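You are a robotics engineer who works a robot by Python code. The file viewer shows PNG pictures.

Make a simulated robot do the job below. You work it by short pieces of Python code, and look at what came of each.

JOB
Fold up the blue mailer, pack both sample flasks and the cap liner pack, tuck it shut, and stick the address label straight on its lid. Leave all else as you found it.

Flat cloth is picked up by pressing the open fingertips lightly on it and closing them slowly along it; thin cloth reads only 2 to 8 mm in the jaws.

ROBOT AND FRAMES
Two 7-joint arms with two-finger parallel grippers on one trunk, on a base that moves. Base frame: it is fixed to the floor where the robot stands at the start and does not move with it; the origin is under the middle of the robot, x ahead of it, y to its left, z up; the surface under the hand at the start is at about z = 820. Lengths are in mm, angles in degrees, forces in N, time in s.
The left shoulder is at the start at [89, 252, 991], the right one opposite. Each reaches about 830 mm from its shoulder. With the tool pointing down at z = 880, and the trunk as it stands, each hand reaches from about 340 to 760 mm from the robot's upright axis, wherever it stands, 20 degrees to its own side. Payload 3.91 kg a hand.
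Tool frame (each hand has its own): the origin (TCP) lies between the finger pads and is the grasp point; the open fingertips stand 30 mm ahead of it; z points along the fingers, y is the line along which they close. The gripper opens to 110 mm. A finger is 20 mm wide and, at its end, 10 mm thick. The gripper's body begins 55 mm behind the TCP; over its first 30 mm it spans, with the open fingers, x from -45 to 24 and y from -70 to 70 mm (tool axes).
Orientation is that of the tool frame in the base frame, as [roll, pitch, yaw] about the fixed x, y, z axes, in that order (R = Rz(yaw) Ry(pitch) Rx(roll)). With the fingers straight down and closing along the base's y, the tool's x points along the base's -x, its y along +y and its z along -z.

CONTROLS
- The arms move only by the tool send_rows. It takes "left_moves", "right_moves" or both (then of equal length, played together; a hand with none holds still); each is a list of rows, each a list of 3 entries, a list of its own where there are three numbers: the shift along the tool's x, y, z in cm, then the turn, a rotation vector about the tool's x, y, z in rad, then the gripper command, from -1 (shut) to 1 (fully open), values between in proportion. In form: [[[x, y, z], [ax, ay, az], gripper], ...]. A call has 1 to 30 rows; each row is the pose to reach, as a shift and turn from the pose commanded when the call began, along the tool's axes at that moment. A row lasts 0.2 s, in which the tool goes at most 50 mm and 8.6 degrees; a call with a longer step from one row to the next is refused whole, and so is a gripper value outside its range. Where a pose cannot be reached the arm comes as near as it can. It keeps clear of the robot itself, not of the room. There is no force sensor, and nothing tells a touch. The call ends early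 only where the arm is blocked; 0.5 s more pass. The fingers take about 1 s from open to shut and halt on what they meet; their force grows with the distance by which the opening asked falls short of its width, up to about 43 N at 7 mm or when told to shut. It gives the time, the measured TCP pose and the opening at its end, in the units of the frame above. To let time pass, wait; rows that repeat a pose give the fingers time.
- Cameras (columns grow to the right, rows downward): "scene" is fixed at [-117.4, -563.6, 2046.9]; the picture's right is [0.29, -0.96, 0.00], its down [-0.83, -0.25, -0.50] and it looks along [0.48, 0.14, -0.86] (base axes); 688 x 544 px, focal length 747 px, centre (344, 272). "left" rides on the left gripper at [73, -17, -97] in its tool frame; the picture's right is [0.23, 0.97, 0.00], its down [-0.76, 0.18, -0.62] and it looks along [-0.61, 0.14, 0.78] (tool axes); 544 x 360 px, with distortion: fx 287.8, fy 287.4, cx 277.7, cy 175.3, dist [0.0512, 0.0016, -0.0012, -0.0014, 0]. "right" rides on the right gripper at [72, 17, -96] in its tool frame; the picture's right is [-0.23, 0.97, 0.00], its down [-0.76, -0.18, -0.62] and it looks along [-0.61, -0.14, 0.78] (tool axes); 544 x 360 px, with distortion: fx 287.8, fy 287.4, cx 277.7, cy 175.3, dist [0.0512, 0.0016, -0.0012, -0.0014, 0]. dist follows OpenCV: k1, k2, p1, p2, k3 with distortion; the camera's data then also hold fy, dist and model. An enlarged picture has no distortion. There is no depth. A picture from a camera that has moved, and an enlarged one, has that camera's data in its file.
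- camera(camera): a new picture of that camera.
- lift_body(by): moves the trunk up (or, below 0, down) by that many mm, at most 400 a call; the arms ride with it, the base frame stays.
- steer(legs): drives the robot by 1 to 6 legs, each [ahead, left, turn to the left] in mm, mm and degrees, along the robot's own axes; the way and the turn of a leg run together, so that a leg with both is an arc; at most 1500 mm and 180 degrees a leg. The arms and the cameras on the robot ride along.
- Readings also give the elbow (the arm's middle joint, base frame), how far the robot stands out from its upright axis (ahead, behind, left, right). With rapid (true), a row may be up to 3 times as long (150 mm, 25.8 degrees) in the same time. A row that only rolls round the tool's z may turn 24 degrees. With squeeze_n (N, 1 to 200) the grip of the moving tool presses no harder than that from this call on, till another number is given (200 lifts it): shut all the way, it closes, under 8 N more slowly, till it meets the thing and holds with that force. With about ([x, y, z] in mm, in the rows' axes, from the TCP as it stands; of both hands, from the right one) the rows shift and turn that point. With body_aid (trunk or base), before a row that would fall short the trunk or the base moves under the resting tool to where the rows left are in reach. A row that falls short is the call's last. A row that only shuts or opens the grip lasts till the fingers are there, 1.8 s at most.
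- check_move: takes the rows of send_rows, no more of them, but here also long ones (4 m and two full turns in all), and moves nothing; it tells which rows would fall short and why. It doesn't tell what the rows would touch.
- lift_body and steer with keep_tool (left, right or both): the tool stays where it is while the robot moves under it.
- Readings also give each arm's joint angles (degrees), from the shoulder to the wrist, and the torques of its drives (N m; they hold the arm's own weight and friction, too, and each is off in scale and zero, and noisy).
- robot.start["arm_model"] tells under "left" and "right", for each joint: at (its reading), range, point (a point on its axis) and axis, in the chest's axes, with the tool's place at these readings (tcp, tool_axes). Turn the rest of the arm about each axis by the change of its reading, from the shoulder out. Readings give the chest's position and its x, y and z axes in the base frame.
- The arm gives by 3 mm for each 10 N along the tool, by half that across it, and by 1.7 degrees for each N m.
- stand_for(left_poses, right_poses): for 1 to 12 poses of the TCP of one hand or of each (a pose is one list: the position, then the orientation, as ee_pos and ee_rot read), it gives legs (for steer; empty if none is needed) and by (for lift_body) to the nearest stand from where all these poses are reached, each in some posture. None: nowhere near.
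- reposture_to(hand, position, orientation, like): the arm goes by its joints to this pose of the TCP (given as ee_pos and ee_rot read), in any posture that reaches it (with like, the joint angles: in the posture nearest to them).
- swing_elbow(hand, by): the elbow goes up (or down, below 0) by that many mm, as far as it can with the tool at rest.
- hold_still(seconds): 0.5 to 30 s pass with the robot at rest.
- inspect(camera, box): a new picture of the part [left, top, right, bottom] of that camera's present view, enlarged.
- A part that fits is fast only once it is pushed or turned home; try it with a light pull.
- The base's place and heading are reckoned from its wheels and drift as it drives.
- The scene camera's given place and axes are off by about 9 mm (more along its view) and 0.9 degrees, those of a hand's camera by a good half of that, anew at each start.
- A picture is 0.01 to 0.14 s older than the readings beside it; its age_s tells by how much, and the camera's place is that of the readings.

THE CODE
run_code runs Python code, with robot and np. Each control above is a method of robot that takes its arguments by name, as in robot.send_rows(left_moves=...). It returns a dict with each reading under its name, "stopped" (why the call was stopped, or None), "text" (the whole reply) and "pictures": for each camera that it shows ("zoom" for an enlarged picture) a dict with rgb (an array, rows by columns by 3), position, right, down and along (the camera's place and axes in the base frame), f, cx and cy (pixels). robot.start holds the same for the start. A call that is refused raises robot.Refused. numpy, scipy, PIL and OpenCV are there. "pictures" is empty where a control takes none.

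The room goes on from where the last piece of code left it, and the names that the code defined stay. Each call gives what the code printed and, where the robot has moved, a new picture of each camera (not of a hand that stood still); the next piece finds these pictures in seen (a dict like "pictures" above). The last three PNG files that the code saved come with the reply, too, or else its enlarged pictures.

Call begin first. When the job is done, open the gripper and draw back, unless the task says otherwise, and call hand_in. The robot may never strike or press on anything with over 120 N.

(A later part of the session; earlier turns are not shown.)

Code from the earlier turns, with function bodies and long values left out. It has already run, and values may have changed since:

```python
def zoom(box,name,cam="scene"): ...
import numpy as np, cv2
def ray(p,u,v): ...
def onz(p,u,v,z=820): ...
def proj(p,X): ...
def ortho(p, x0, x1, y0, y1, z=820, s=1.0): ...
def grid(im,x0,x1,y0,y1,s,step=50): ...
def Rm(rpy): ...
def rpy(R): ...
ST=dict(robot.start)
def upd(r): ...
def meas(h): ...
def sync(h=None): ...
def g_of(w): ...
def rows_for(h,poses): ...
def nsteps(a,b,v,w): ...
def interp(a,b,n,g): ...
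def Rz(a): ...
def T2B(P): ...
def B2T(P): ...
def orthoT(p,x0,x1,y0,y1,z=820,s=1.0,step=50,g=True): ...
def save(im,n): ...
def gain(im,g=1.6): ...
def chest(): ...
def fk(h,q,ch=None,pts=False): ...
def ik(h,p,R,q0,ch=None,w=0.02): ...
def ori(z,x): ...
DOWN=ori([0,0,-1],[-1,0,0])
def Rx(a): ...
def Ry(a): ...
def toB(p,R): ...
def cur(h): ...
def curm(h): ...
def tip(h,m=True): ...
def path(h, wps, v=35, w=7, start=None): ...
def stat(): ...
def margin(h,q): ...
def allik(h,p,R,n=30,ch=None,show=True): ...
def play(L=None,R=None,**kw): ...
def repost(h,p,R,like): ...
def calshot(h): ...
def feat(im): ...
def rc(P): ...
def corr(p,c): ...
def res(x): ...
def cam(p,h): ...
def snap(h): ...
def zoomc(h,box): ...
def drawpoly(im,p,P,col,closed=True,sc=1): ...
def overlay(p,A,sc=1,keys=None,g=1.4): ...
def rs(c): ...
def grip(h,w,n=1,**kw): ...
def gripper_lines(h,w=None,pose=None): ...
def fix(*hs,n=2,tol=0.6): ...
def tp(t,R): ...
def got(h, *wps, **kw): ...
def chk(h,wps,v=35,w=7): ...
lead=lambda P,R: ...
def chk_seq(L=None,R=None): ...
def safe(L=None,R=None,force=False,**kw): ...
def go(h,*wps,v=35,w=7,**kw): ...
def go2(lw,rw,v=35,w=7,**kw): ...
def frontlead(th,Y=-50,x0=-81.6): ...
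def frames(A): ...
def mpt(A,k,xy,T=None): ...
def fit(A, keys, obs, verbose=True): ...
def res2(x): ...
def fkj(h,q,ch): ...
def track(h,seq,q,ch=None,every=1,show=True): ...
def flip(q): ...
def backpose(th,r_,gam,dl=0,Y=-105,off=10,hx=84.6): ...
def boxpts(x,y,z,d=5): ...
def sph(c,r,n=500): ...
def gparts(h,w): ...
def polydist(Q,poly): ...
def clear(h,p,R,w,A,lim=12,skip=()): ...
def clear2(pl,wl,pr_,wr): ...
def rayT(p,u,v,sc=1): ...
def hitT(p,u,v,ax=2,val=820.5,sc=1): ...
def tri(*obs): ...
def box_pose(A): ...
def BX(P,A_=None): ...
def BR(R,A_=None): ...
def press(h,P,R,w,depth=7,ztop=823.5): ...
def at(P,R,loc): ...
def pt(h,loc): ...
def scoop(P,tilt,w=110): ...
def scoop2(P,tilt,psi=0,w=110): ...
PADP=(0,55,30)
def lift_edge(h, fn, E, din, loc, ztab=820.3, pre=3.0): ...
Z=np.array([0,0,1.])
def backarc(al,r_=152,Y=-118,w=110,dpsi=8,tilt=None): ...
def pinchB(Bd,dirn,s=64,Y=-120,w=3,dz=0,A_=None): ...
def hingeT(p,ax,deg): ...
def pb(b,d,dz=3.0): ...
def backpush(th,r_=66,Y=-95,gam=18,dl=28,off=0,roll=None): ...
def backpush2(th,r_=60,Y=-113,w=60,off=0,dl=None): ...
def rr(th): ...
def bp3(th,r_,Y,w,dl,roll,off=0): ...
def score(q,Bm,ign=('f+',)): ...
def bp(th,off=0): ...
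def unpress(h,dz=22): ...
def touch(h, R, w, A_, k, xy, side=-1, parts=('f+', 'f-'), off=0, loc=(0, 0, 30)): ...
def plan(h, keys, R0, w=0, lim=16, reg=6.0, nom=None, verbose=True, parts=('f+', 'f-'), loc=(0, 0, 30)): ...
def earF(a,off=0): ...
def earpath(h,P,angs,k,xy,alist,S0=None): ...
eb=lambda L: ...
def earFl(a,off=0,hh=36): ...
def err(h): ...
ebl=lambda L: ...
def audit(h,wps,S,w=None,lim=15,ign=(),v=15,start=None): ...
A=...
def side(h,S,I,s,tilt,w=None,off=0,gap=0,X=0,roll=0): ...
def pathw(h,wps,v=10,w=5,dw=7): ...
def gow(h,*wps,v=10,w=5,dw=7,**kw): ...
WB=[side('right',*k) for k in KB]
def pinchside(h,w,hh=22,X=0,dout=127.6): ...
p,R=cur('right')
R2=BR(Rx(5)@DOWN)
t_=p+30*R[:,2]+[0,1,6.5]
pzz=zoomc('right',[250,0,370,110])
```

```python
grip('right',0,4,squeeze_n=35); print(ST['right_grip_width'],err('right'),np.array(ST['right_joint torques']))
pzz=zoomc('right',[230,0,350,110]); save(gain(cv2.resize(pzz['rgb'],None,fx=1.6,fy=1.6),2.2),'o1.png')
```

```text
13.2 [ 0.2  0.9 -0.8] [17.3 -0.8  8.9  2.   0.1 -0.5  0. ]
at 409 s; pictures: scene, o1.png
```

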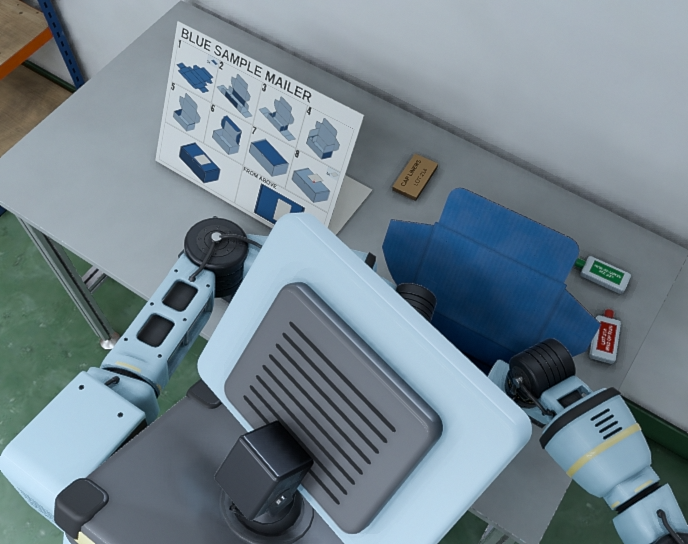

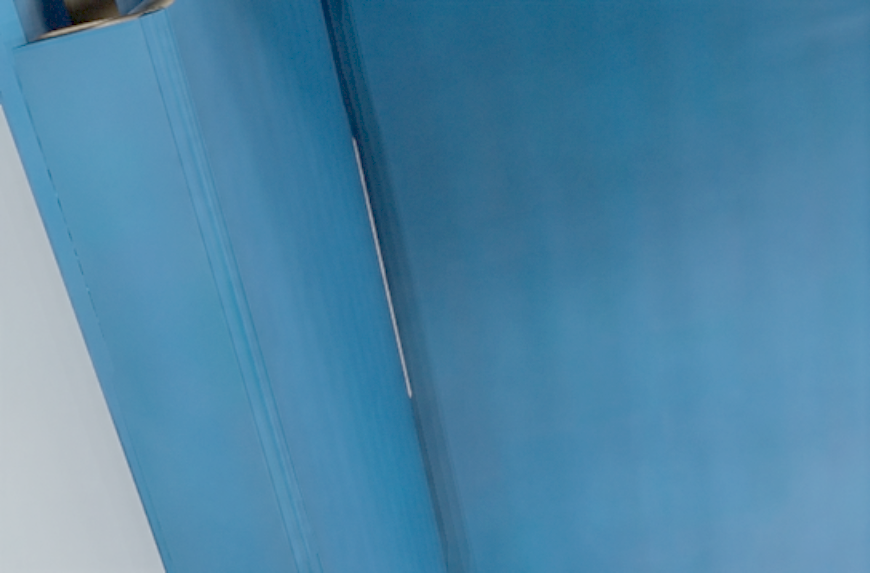

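```python
p,R=cur('right'); t_=p+30*R[:,2]
for a in(3,1,0):
    R2=BR(Rx(a)@DOWN); go('right',(tp(t_+[0,-0.6*(5-a)*0.6,0],R2),R2),v=2,w=1.5); grip('right',0,2); print(a,ST['right_grip_width'],err('right'),np.array(ST['right_joint torques']))
pzz=zoomc('right',[230,0,350,110]); save(gain(cv2.resize(pzz['rgb'],None,fx=1.6,fy=1.6),2.2),'o1.png'); stat()
```

```text
3 11.3 [ 0.2  0.6 -0.7] [17.4 -1.1  8.3  1.7  0.2 -0.5  0.1]
1 9.3 [ 0.2  0.4 -0.8] [17.8 -2.   9.2  1.9  0.3 -0.8  0.1]
0 9.2 [ 0.2  0.7 -0.8] [17.9 -2.3  9.3  1.8  0.1 -0.9  0.3]
left tcp [ -8.    7.5 853.3] tip [ -7.8   7.4 823.3] err [-0.6 -1.  10.8] aerr [-0.2 -0.3  0.1] w 50.0 q [ 110.9   17.1  -95.4   92.3  -97.1   82.8 -101.8]
right tcp [   5.5 -183.8  880.2] tip [   5.6 -183.7  850.2] err [ 0.2  0.7 -0.8] aerr [ 0.2 -0.1 -0.1] w 9.2 q [ 108.1   36.4  -86.7  101.3  -98.1   88.9 -117.3]
at 412 s; pictures: scene, right, o1.png
```

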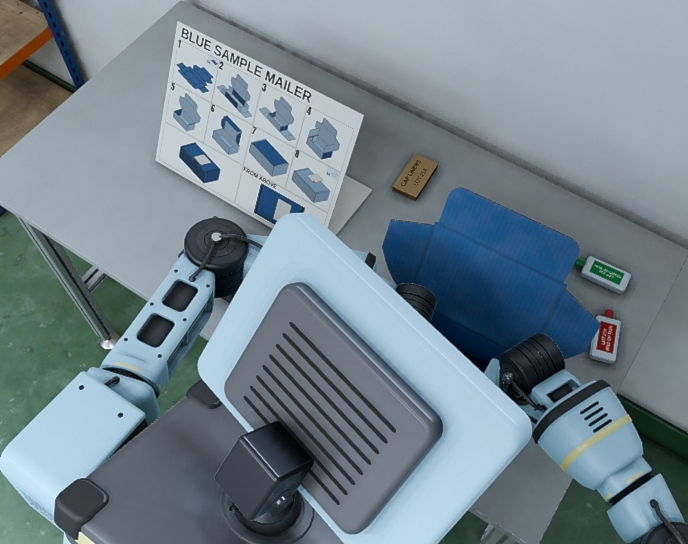

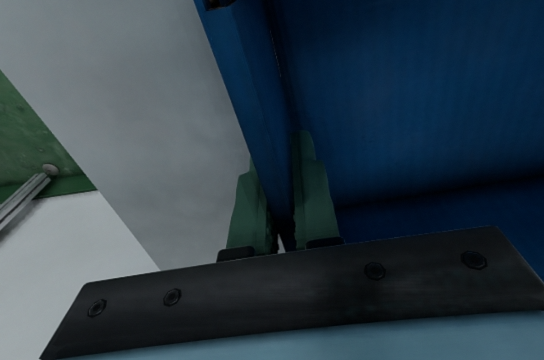

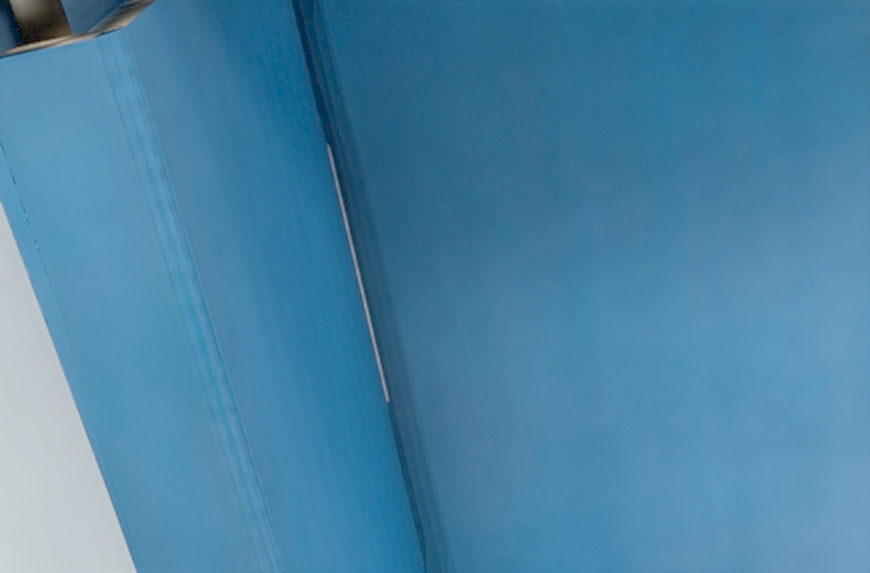

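```python
grip('right',0,4,squeeze_n=4); print(ST['right_grip_width'])
p,R=cur('right'); go('right',(p+[0,0,-3],R),v=1.5); print(ST['right_grip_width'],err('right'))
pzz=zoomc('right',[230,0,350,110]); save(gain(cv2.resize(pzz['rgb'],None,fx=1.6,fy=1.6),2.2),'o1.png')
grip('right',18,3,squeeze_n=20); print(ST['right_grip_width'])
pzz=zoomc('right',[230,0,350,110]); save(gain(cv2.resize(pzz['rgb'],None,fx=1.6,fy=1.6),2.2),'o2.png')
grip('right',40,3); upd(robot.hold_still(seconds=1))
save(overlay(snap('right'),WB[6][1],1.5,keys=['bot','Sr','Ir'],g=2),'o3.png')
```

```text
9.9
9.9 [0.6 0.8 2.2]
18.2
at 416 s; pictures: scene, right, o1.png, o2.png, o3.png
```

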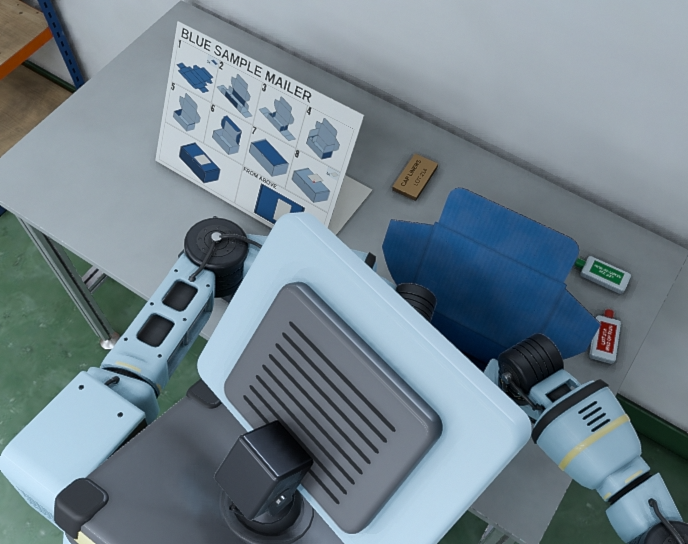

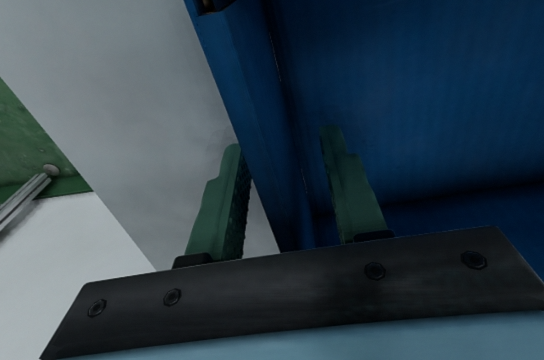

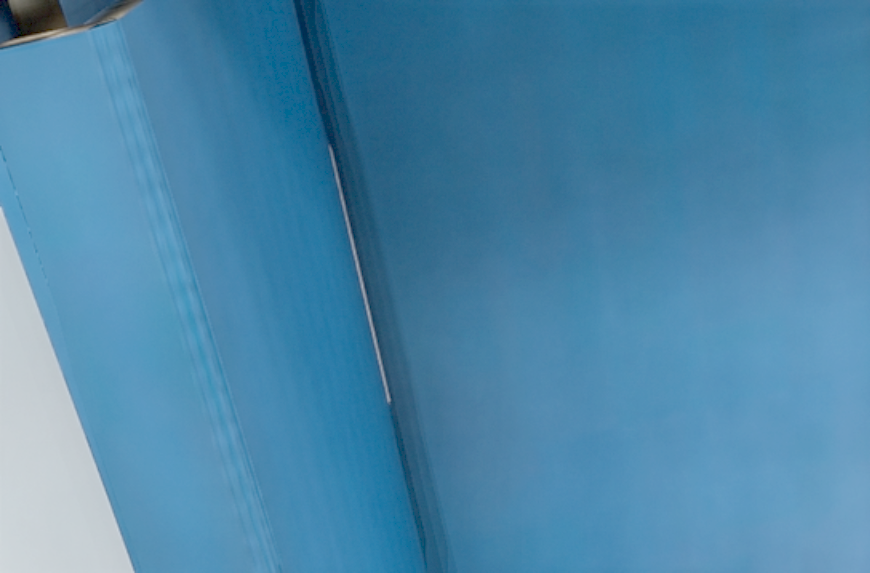

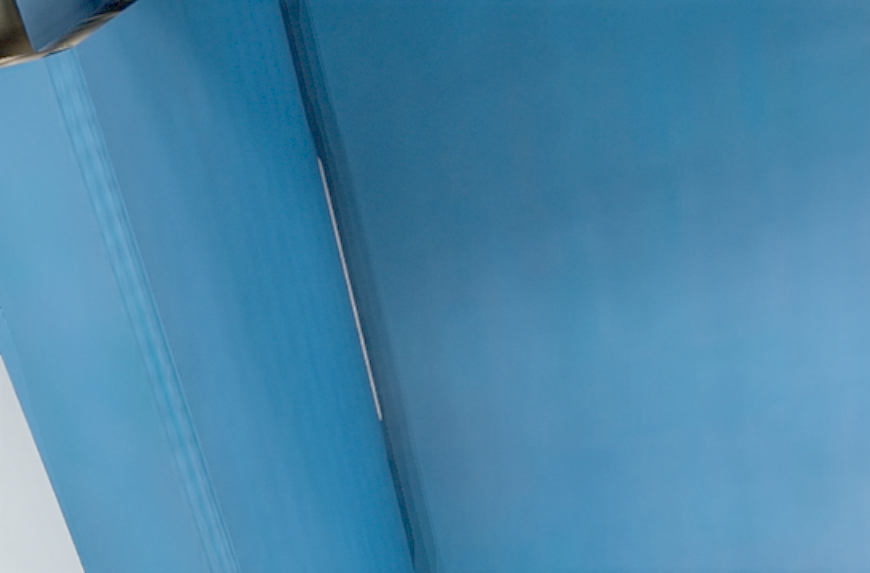

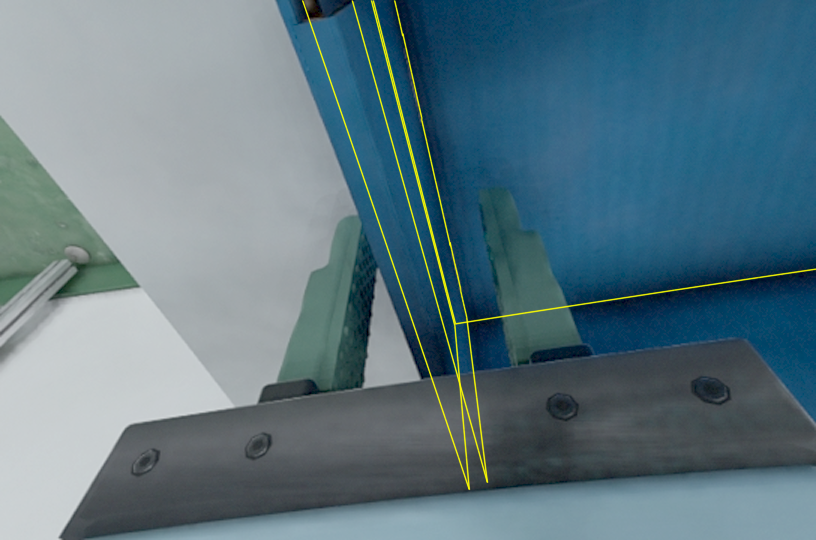

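```python
A.update(Sr=87.5,Ir=180)
p,R=cur('right'); go('right',(p+[0,0,90],R),v=15); go('right',(p+[0,-130,130],Rx(20)@R))
unpress('left',30); p,R=cur('left'); go('left',(p+[0,0,80],R))
RV=BR(Rx(-15)@Rz(-75)@DOWN); print(clear('left',BX([0,25,950]),RV,110,A,30))
go('left',(BX([-5,40,965]),BR(Rz(-35)@DOWN),110),(BX([-5,5,960]),BR(Rx(-10)@Rz(-65)@DOWN),110)); stat()
pl=snap('left'); save(overlay(pl,A,2,keys=['bot','Ir'],g=2),'o1.png')
uv=proj(pl,T2B(mpt(A,'bot',[(43,-119),(-43,-119)]))); print(uv)
for i,(u,v) in enumerate(uv):
    pzz=zoomc('left',[u-45,max(0,v-30),u+45,max(0,v-30)+60]); save(gain(cv2.resize(pzz['rgb'],None,fx=1.6,fy=1.6),2.2),'o%d.png'%(i+2))
```

```text
{'f+:B': 25, 'f+:L': 25, 'f-:F': 25}
left tcp [ -7.2 -56.3 959.2] tip [ -6.9 -61.4 929.6] err [-2.4  0.1 -0.8] aerr [ 0.1 -0.2 -0. ] w 109.9 q [ 115.7   12.1  -84.5   89.7  -90.3   85.2 -165.4]
right tcp [   6.  -312.6 1006.7] tip [   6.1 -302.4  978.5] err [ 0.7  1.9 -1.3] aerr [-0.1 -0.1 -0.2] w 39.7 q [ 110.7   59.5  -71.   100.9  -76.1   89.9 -139.6]
[[257.6 159.3]
 [181.4 112.1]]
at 425 s; pictures: scene, right, left, o1.png, o2.png, o3.png
```

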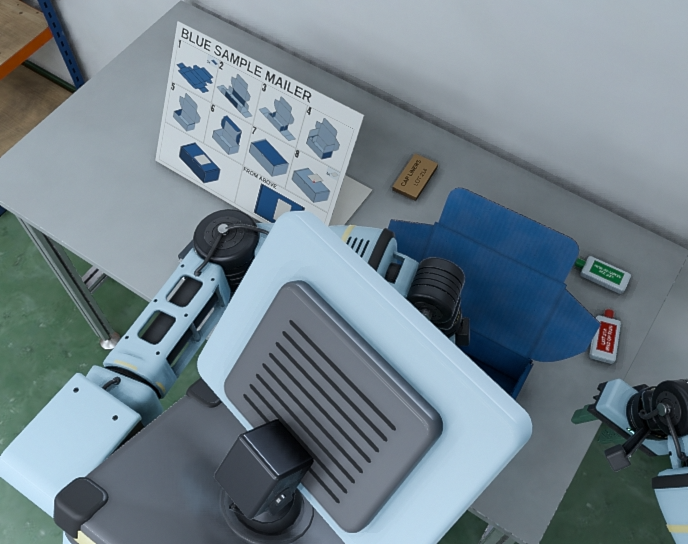

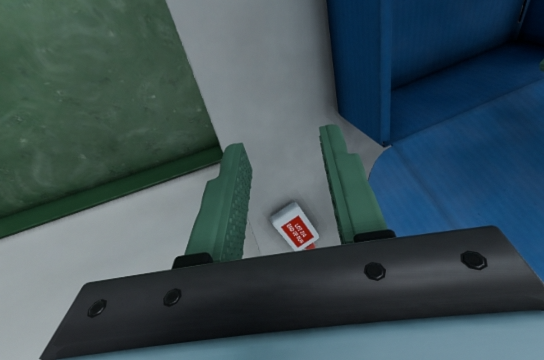

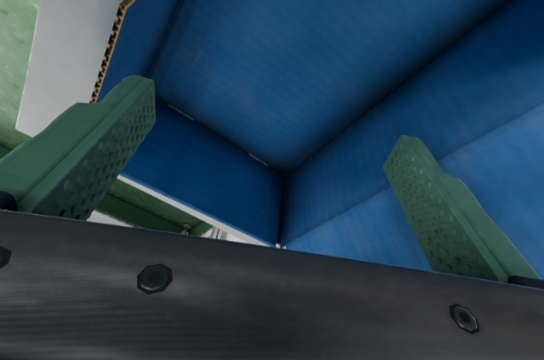

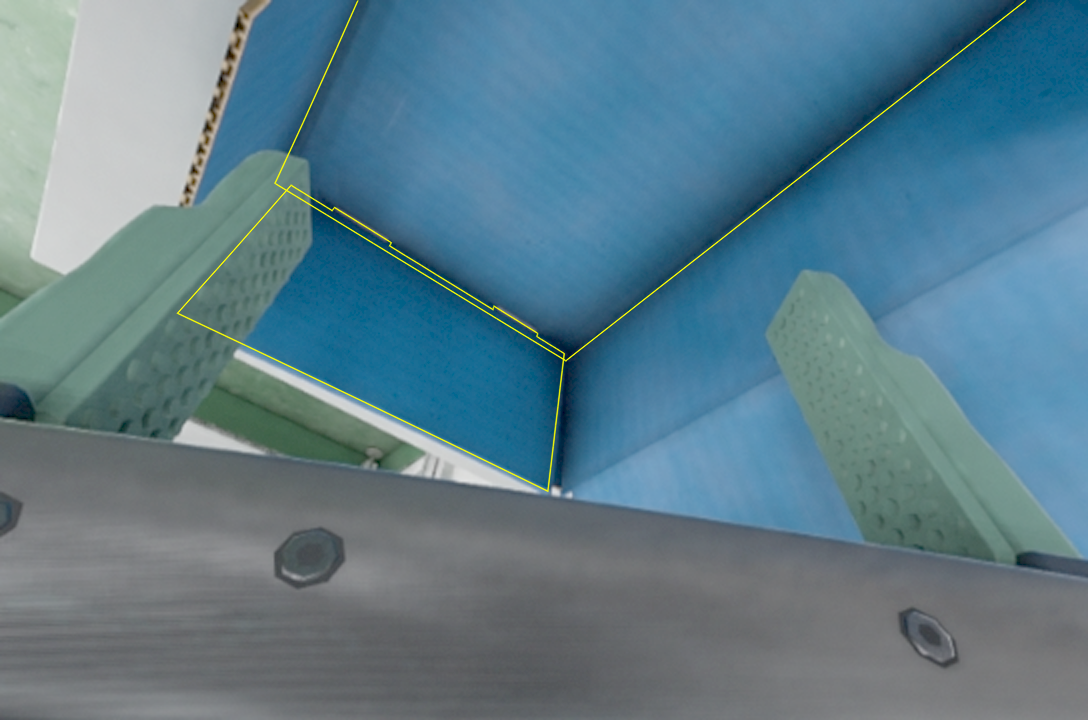

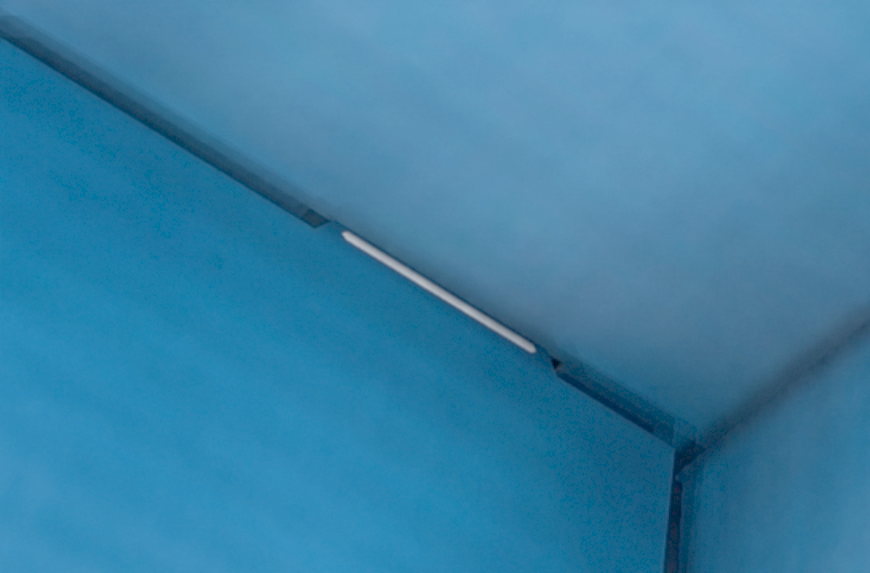

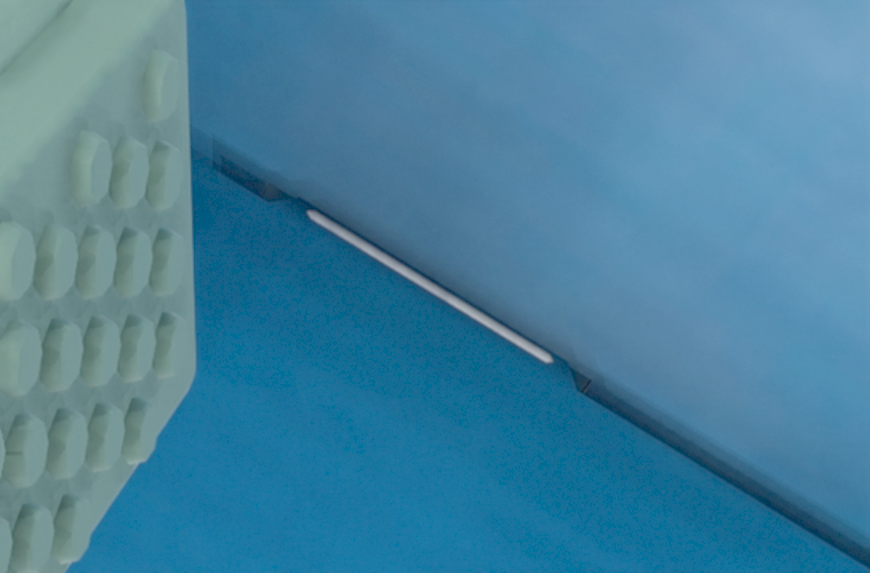

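```python
go('left',(BX([-5,40,960]),BR(Rx(-12)@Rz(-65)@DOWN),110))
q=pinchside('right',10,hh=32); print(clear2(curm('left'),110,q,30))
def tabshots(h,sg,names=('o1.png','o2.png'),X=(43,-43)):
    pl=snap(h); uv=proj(pl,T2B(mpt(A,'bot',[(x,sg*119) for x in X]))); ims=[]
    for u,v in uv:
        v0=min(max(0,v-26),307); pzz=zoomc(h,[u-40,v0,u+40,v0+52]); ims.append(gain(pzz['rgb'],2.2))
    return np.hstack(ims)
t0=tabshots('left',-1)
go('right',(q[0]+[0,-1,75],q[1],30)); sync('right'); go('right',(q[0]+[0,-1,0],q[1],30),v=15); fix('right',n=1)
grip('right',0,6,squeeze_n=20); print(ST['right_grip_width']); grip('right',0,2,squeeze_n=5); t1=tabshots('left',-1)
for dz in(-4,-8,-12):
    go('right',(q[0]+[0,0,dz],q[1]),v=2); print(dz,ST['right_grip_width'],err('right'),np.array(ST['right_joint torques']))
t2=tabshots('left',-1); save(np.vstack([t0,t1,t2]),'o1.png')
```

```text
62
8.9
-4 8.9 [-1.2 -0.3  3.2] [14.4 -1.2  6.5  1.6  0.1 -0.4  0.1]
-8 8.9 [-0.5 -1.3  7.7] [12.1 -0.9  4.8  1.1 -0.2 -1.1  0.1]
-12 8.9 [-0.5 -1.3 11.6] [ 8.1 -0.6  2.2 -0.2 -0.7 -1.4 -0. ]
at 435 s; pictures: scene, right, left, o1.png
```

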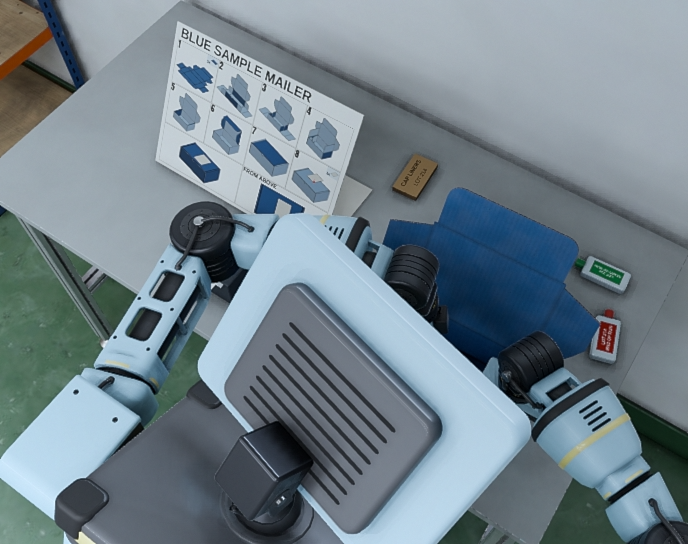

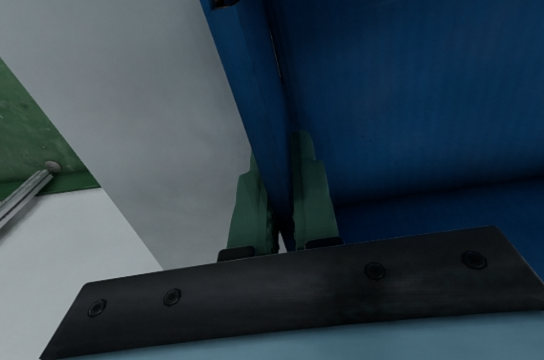

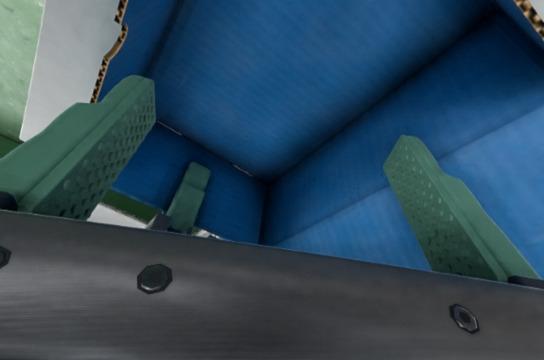

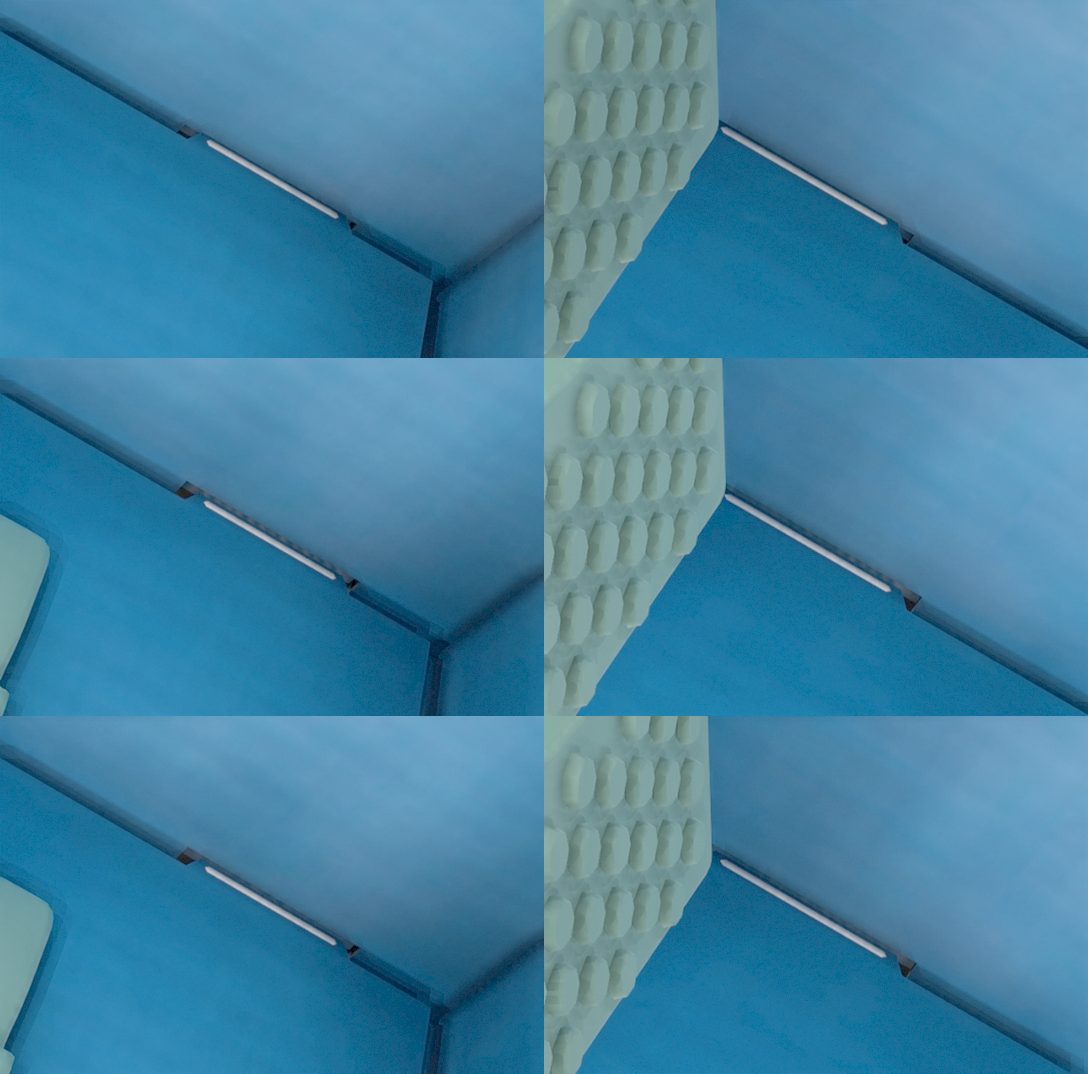

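```python
go('right',(q[0],q[1]),v=4); grip('right',30,3,squeeze_n=20); go('right',(q[0]+[0,0,70],q[1]),v=15); grip('right',0,4); sync('right')
t0=tabshots('left',-1)
P=BX([0,-123,0]); R=BR(DOWN)
got('right',([P[0],P[1],914],R),v=5); sync('right')
for z in(910,907,904,901,898,895):
    got('right',([P[0],P[1],z],R),v=2); print(z,tip('right'),np.array(ST['right_joint torques']))
t1=tabshots('left',-1)
got('right',([P[0],P[1],925],R),v=5)
t2=tabshots('left',-1); save(np.vstack([t0,t1,t2]),'o1.png')
```

```text
910 [   6.5 -183.4  908.8] [17.9  0.3  8.8  0.6 -0.1 -0.   0. ]
907 [   5.  -183.1  908.4] [16.9 -0.7  7.4  0.9  0.2  0.   0.1]
904 [   5.  -183.1  908.1] [14.9  1.3  6.5 -0.1 -0.3  0.   0. ]
901 [   5.  -183.   907.9] [11.6  0.5  4.7  0.4 -0.5 -0.2 -0. ]
898 [   4.4 -183.9  907.7] [10.4  0.   3.2  0.  -0.5 -0.3 -0.1]
895 [   4.4 -183.9  907.7] [ 7.4 -0.1  1.2  0.  -0.5 -0.4  0. ]
at 447 s; pictures: scene, right, o1.png
```

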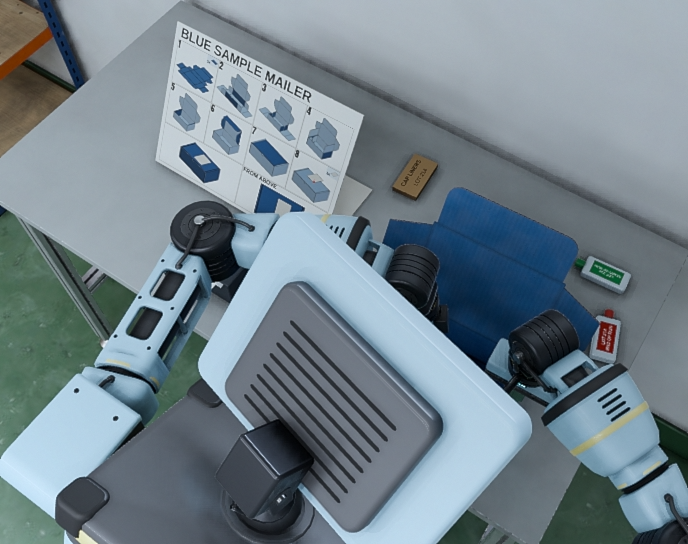

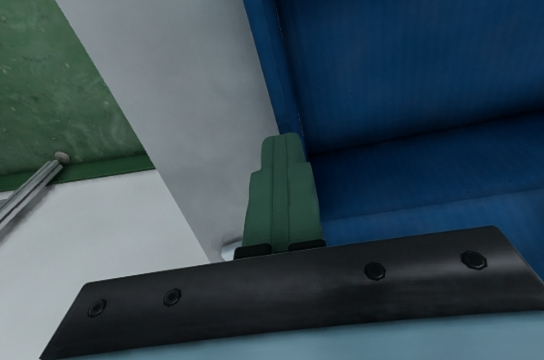

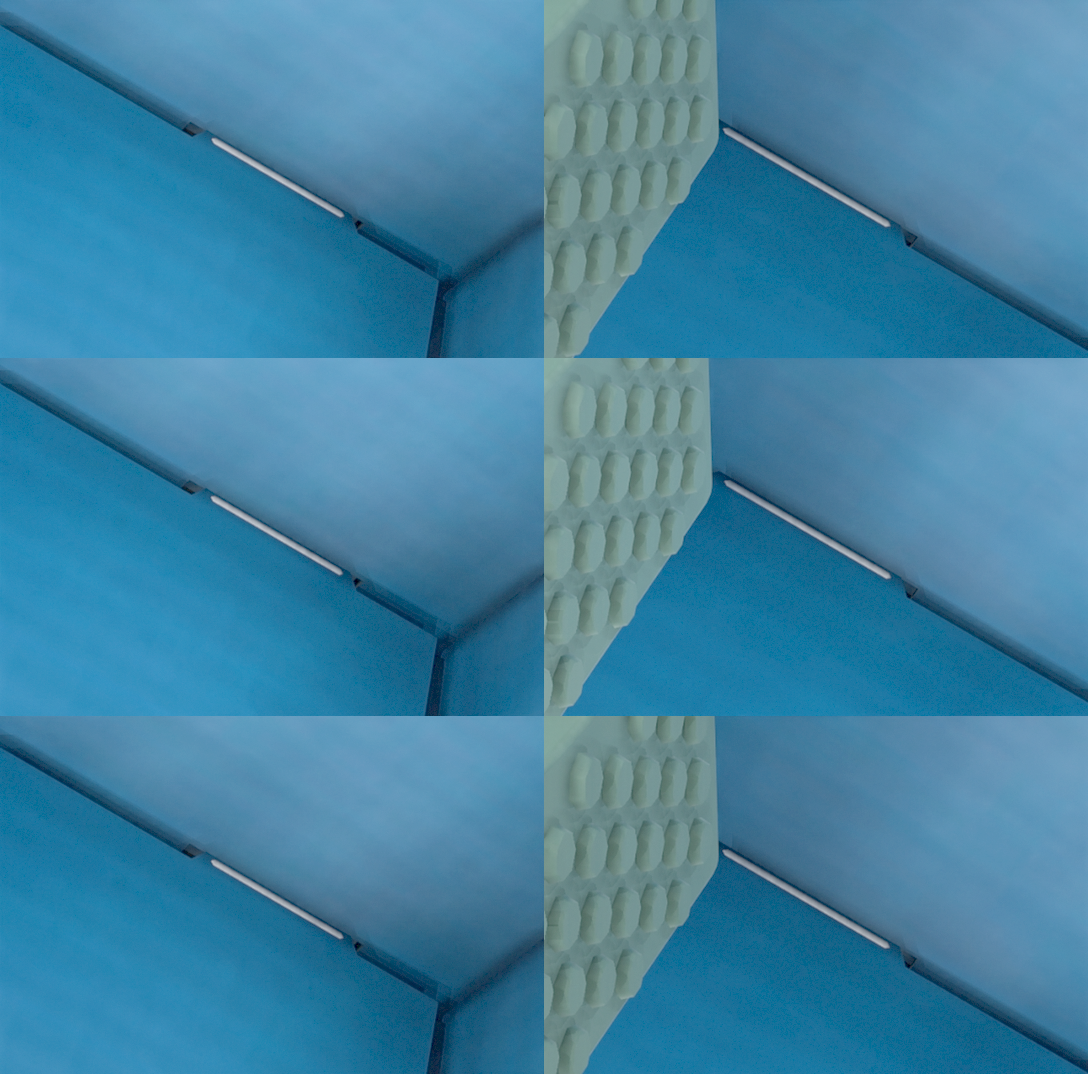

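```python
go('left',([-20,60,990],BR(Rx(-5)@Rz(-30)@DOWN)),([-20,190,990],BR(DOWN)))
got('right',([-30,-230,960],BR(Rz(-120)@DOWN),90),w=8); got('right',([-30,-200,960],BR(Rz(-230)@DOWN),90),w=8)
RHR=BR(Rz(-270)@DOWN); P=BX([-3,-68,0]); print(clear('right',tp([P[0],P[1],823],RHR),RHR,90,A,25))
got('right',([P[0],P[1],940],RHR)); sync('right'); stat()
press('right',P,RHR,90,11)
p,R=cur('right'); go('right',(p+[0,-45,0],R),v=8); stat()
A['y']-=42
go('left',([-30,130,960],BR(Rz(-20)@DOWN)))
pl=snap('left'); save(overlay(pl,A,2),'o1.png')
```

```text
{'f+:table': 2, 'f+:bot': 0, 'f+:F': 18, 'f-:table': 2, 'f-:bot': 0, 'body:F': 11, 'body:B': 20, 'body:L': 20, 'body:EBr': 24}
left tcp [-20.5 188.9 989.4] tip [-20.4 188.9 959.4] err [-0.5 -1.1 -0.6] aerr [ 0.  -0.1 -0. ] w 109.9 q [ 121.5   46.4  -86.   109.2  -85.3   95.5 -114.8]
right tcp [  -1.  -129.6  971.4] tip [  -0.8 -129.6  941.4] err [0. 0. 0.] aerr [0. 0. 0.] w 90.1 q [117.6  28.6 -84.3 100.  -89.4  95.4 159.1]
left tcp [-20.8 189.5 989.4] tip [-20.7 189.4 959.4] err [-0.8 -0.5 -0.6] aerr [-0.1 -0.2 -0. ] w 109.9 q [ 121.7   46.4  -85.9  109.2  -85.1   95.7 -114.8]
right tcp [  -2.4 -169.6  852.5] tip [  -2.4 -169.5  822.5] err [-2.6  4.7 10. ] aerr [ 0.2  0.  -0.1] w 89.8 q [107.3  34.5 -90.7 100.8 -99.5  84.8 154.6]
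at 464 s; pictures: scene, right, left, o1.png
```

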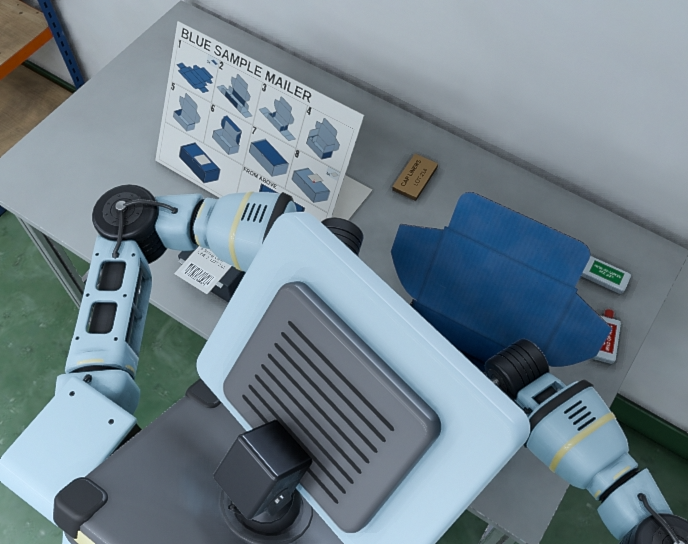

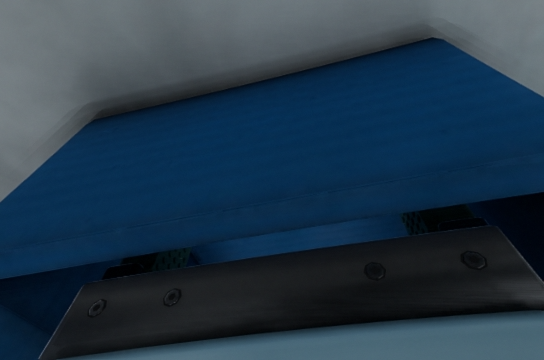

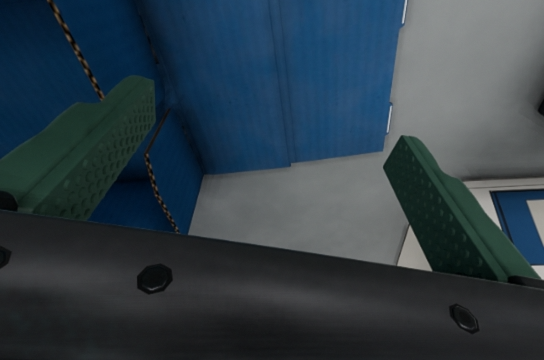

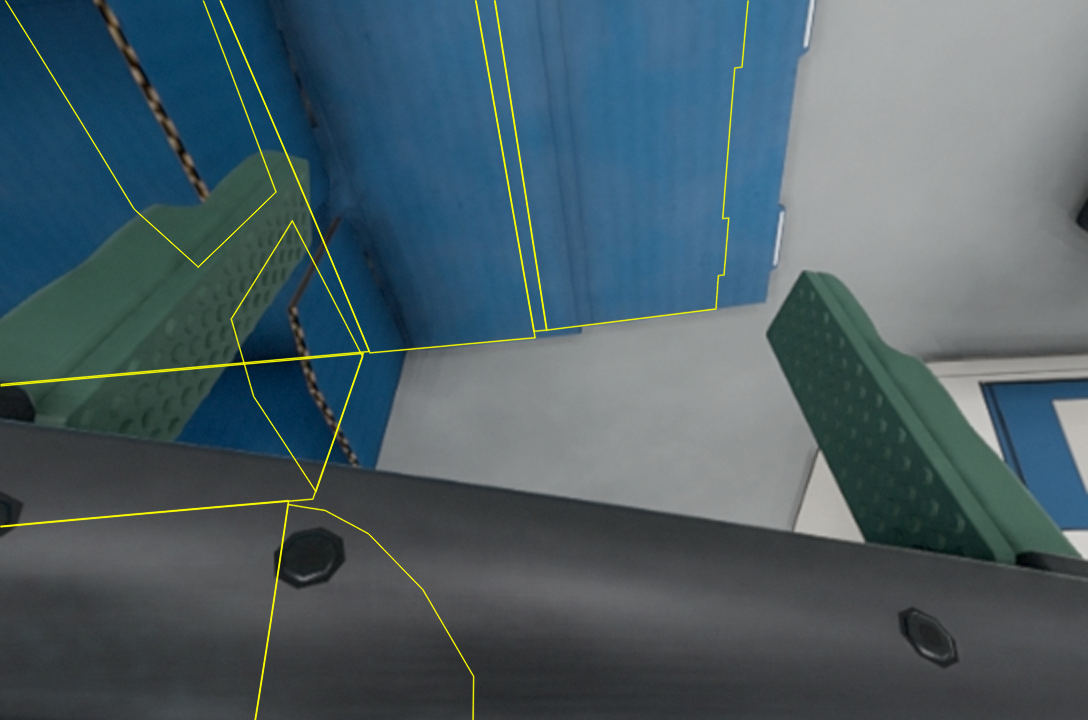

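```python
A=fit(A,['x','y','yaw','B','EBl'],[(pl,2,[(766,301,'Il',(75.5,296.5,1.5)),(581,333,'Sl',(82.5,209,1.5)),(407,348,'bot',(81.6,125.6,1.5)),(780,236,'Il',(43,298,1.5)),(294,311,'EBl',(146,199))])])
p,R=cur('right'); e=err('right'); go('right',(p+[e[0],e[1],0],R),v=3); print(err('right'))
def scoopL(P,tilt,w=110): R=BR(Rx(-tilt)@DOWN); return (at(P,R,(0,w/2,30)),R,w)
E=BX([0,296.5,0]); din=BR(np.array([0,-1.,0])); print(E)
lift_edge('left',scoopL,E,din,PADP,ztab=820.0)
save(overlay(snap('left'),A,1.5),'o1.png')
```

```text
{'x': -1.0, 'y': -81.4, 'yaw': 2.7, 'B': 85.1, 'EBl': 91.5} res [-0.3 -0.4 -1.4 -1.7  4.6 -1.6 -2.5  1.3  0.  -0. ]
[0.1 0.  9.9]
[-15.3 214.7   0. ]
down [-15.9 221.5 819.1] [13.8  0.2  8.1  0.7 -0.5 -0.1  0. ]
-3 -4.488885722155575 820.5713707726864 [14.8 -1.3  8.9  2.   0.1 -0.6  0.1]
0 -1.8245231621727116 821.0644368574839 [14.4 -1.5  8.8  2.   0.3 -0.8  0.1]
3.0 -0.7027701296255124 820.9713707726863 [14.5 -1.8  9.7  1.7  0.2 -0.9  0. ]
at 470 s; pictures: scene, left, o1.png
```

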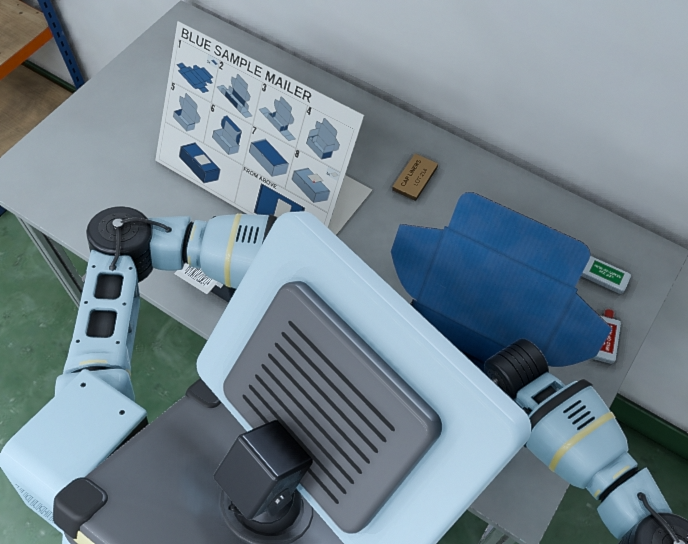

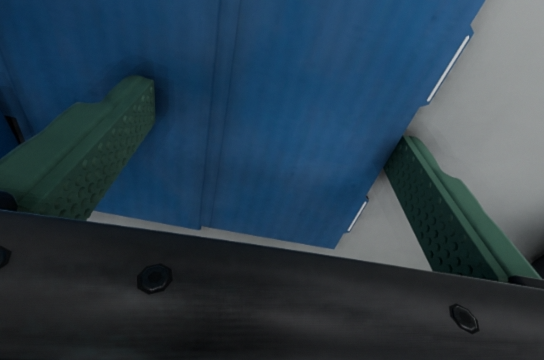

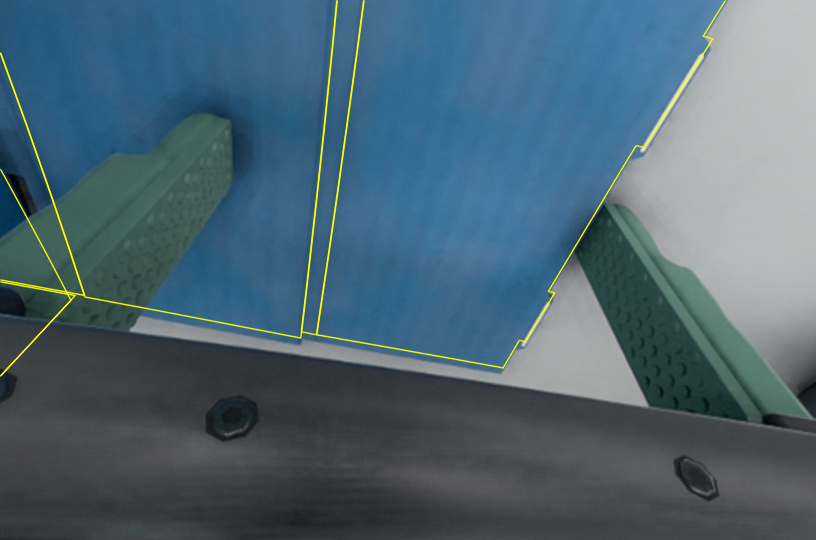

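```python
E[2]=0
wps=[scoopL(E+d*din+z*Z,t) for z,d,t in((823,3.0,3.5),(826,3.2,3.5),(829,3.6,3.5),(833,4.3,5),(837,5.2,9),(841,6.3,15),(845,7.6,22),(849,9.2,30),(852,10.5,40))]
print(audit('left',wps,A,lim=30,ign=('f+','f-')))
go('left',*wps,v=4,w=3); print(pt('left',PADP),err('left'))
save(overlay(snap('left'),dict(A,Il=22),1.5),'o1.png')
```

```text
{}
[-16.7 205.5 853.1] [-2.2  1.5  1.2]
at 475 s; pictures: scene, left, o1.png
```

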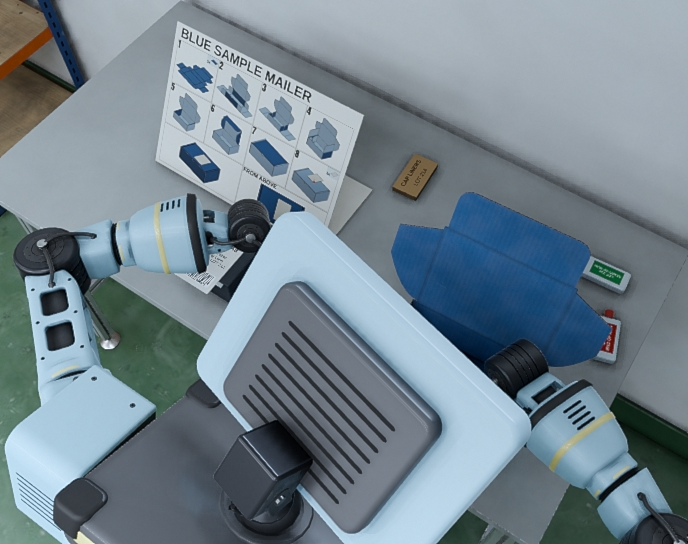

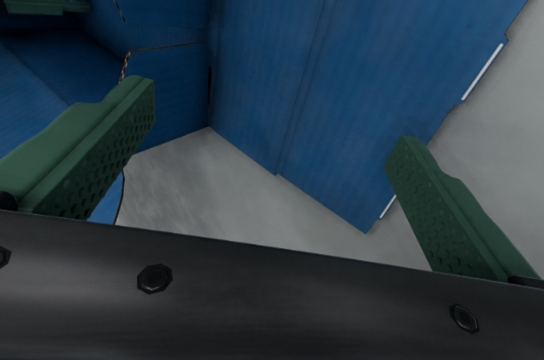

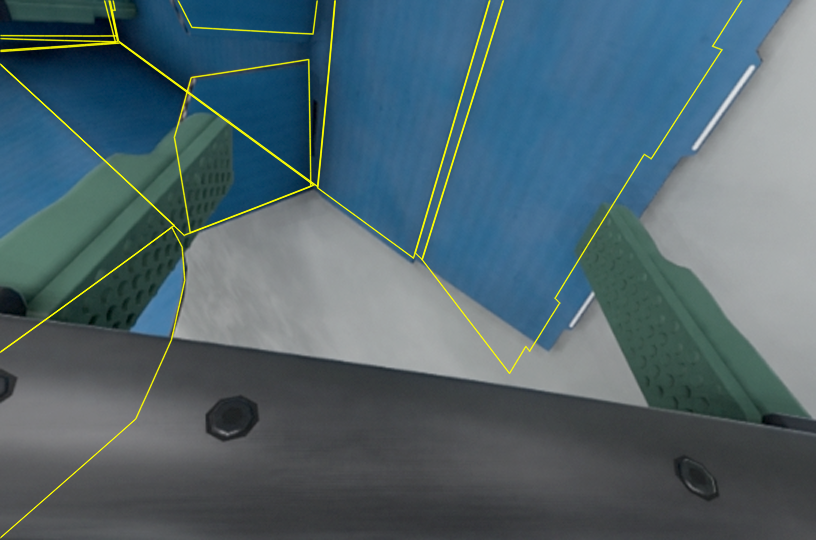

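```python
go('left',scoopL(E-8*din+853*Z,20),scoopL(E-8*din+845*Z,2.5)); 
pl=snap('left'); save(overlay(pl,A,1.5),'o1.png')
go('left',scoopL(E-6*din+827*Z,2.5),v=8); sync('left')
go('left',scoopL(E-6*din+816.5*Z,2.5),v=3); print(pt('left',PADP))
for d in(-3,0,3,5):
    go('left',scoopL(E+d*din+817.5*Z,2.5),v=3); print(d,(pt('left',PADP)-E)@din,pt('left',PADP)[2],np.array(ST['left_joint torques']))
ims=[]
for z,d in((821,5),(824,5),(827,5.2),(831,5.6)):
    go('left',scoopL(E+d*din+z*Z,2.5),v=1.5); print(z,(pt('left',PADP)-E)@din,pt('left',PADP)[2],np.array(ST['left_joint torques'])); ims.append(overlay(snap('left'),A,1,keys=['Il','Sl']))
save(np.vstack([np.hstack(ims[:2]),np.hstack(ims[2:])]),'o2.png')
```

```text
[-16.7 221.6 820.7]
-3 -4.656705138774628 819.2705959635808 [13.2 -1.7  9.   2.6  0.5 -1.3  0.1]
0 -1.6992558804395403 819.1705959635808 [13.4 -2.9  8.7  2.1  0.7 -1.2  0.1]
3 -0.3233221324696132 821.6656150380526 [11.8 -3.   8.2  3.3  1.2 -1.4  0.1]
5 -0.131106923760638 819.5656150380526 [12.3 -4.7  9.1  3.4  1.4 -2.   0.3]
821 0.06340024564225447 819.6653764105815 [15.5 -4.2 11.3  3.   1.  -1.7  0. ]
824 1.0408928092843568 822.1705480938003 [16.1 -4.  12.1  4.5  1.6 -1.8  0.1]
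827 0.5022682099744125 827.1760064189931 [14.9 -4.4 11.2  4.1  1.6 -1.7  0.1]
831 1.779870133456047 828.6760064189931 [16.2 -3.8 11.8  3.7  1.4 -1.7  0.1]
at 484 s; pictures: scene, left, o1.png, o2.png
```

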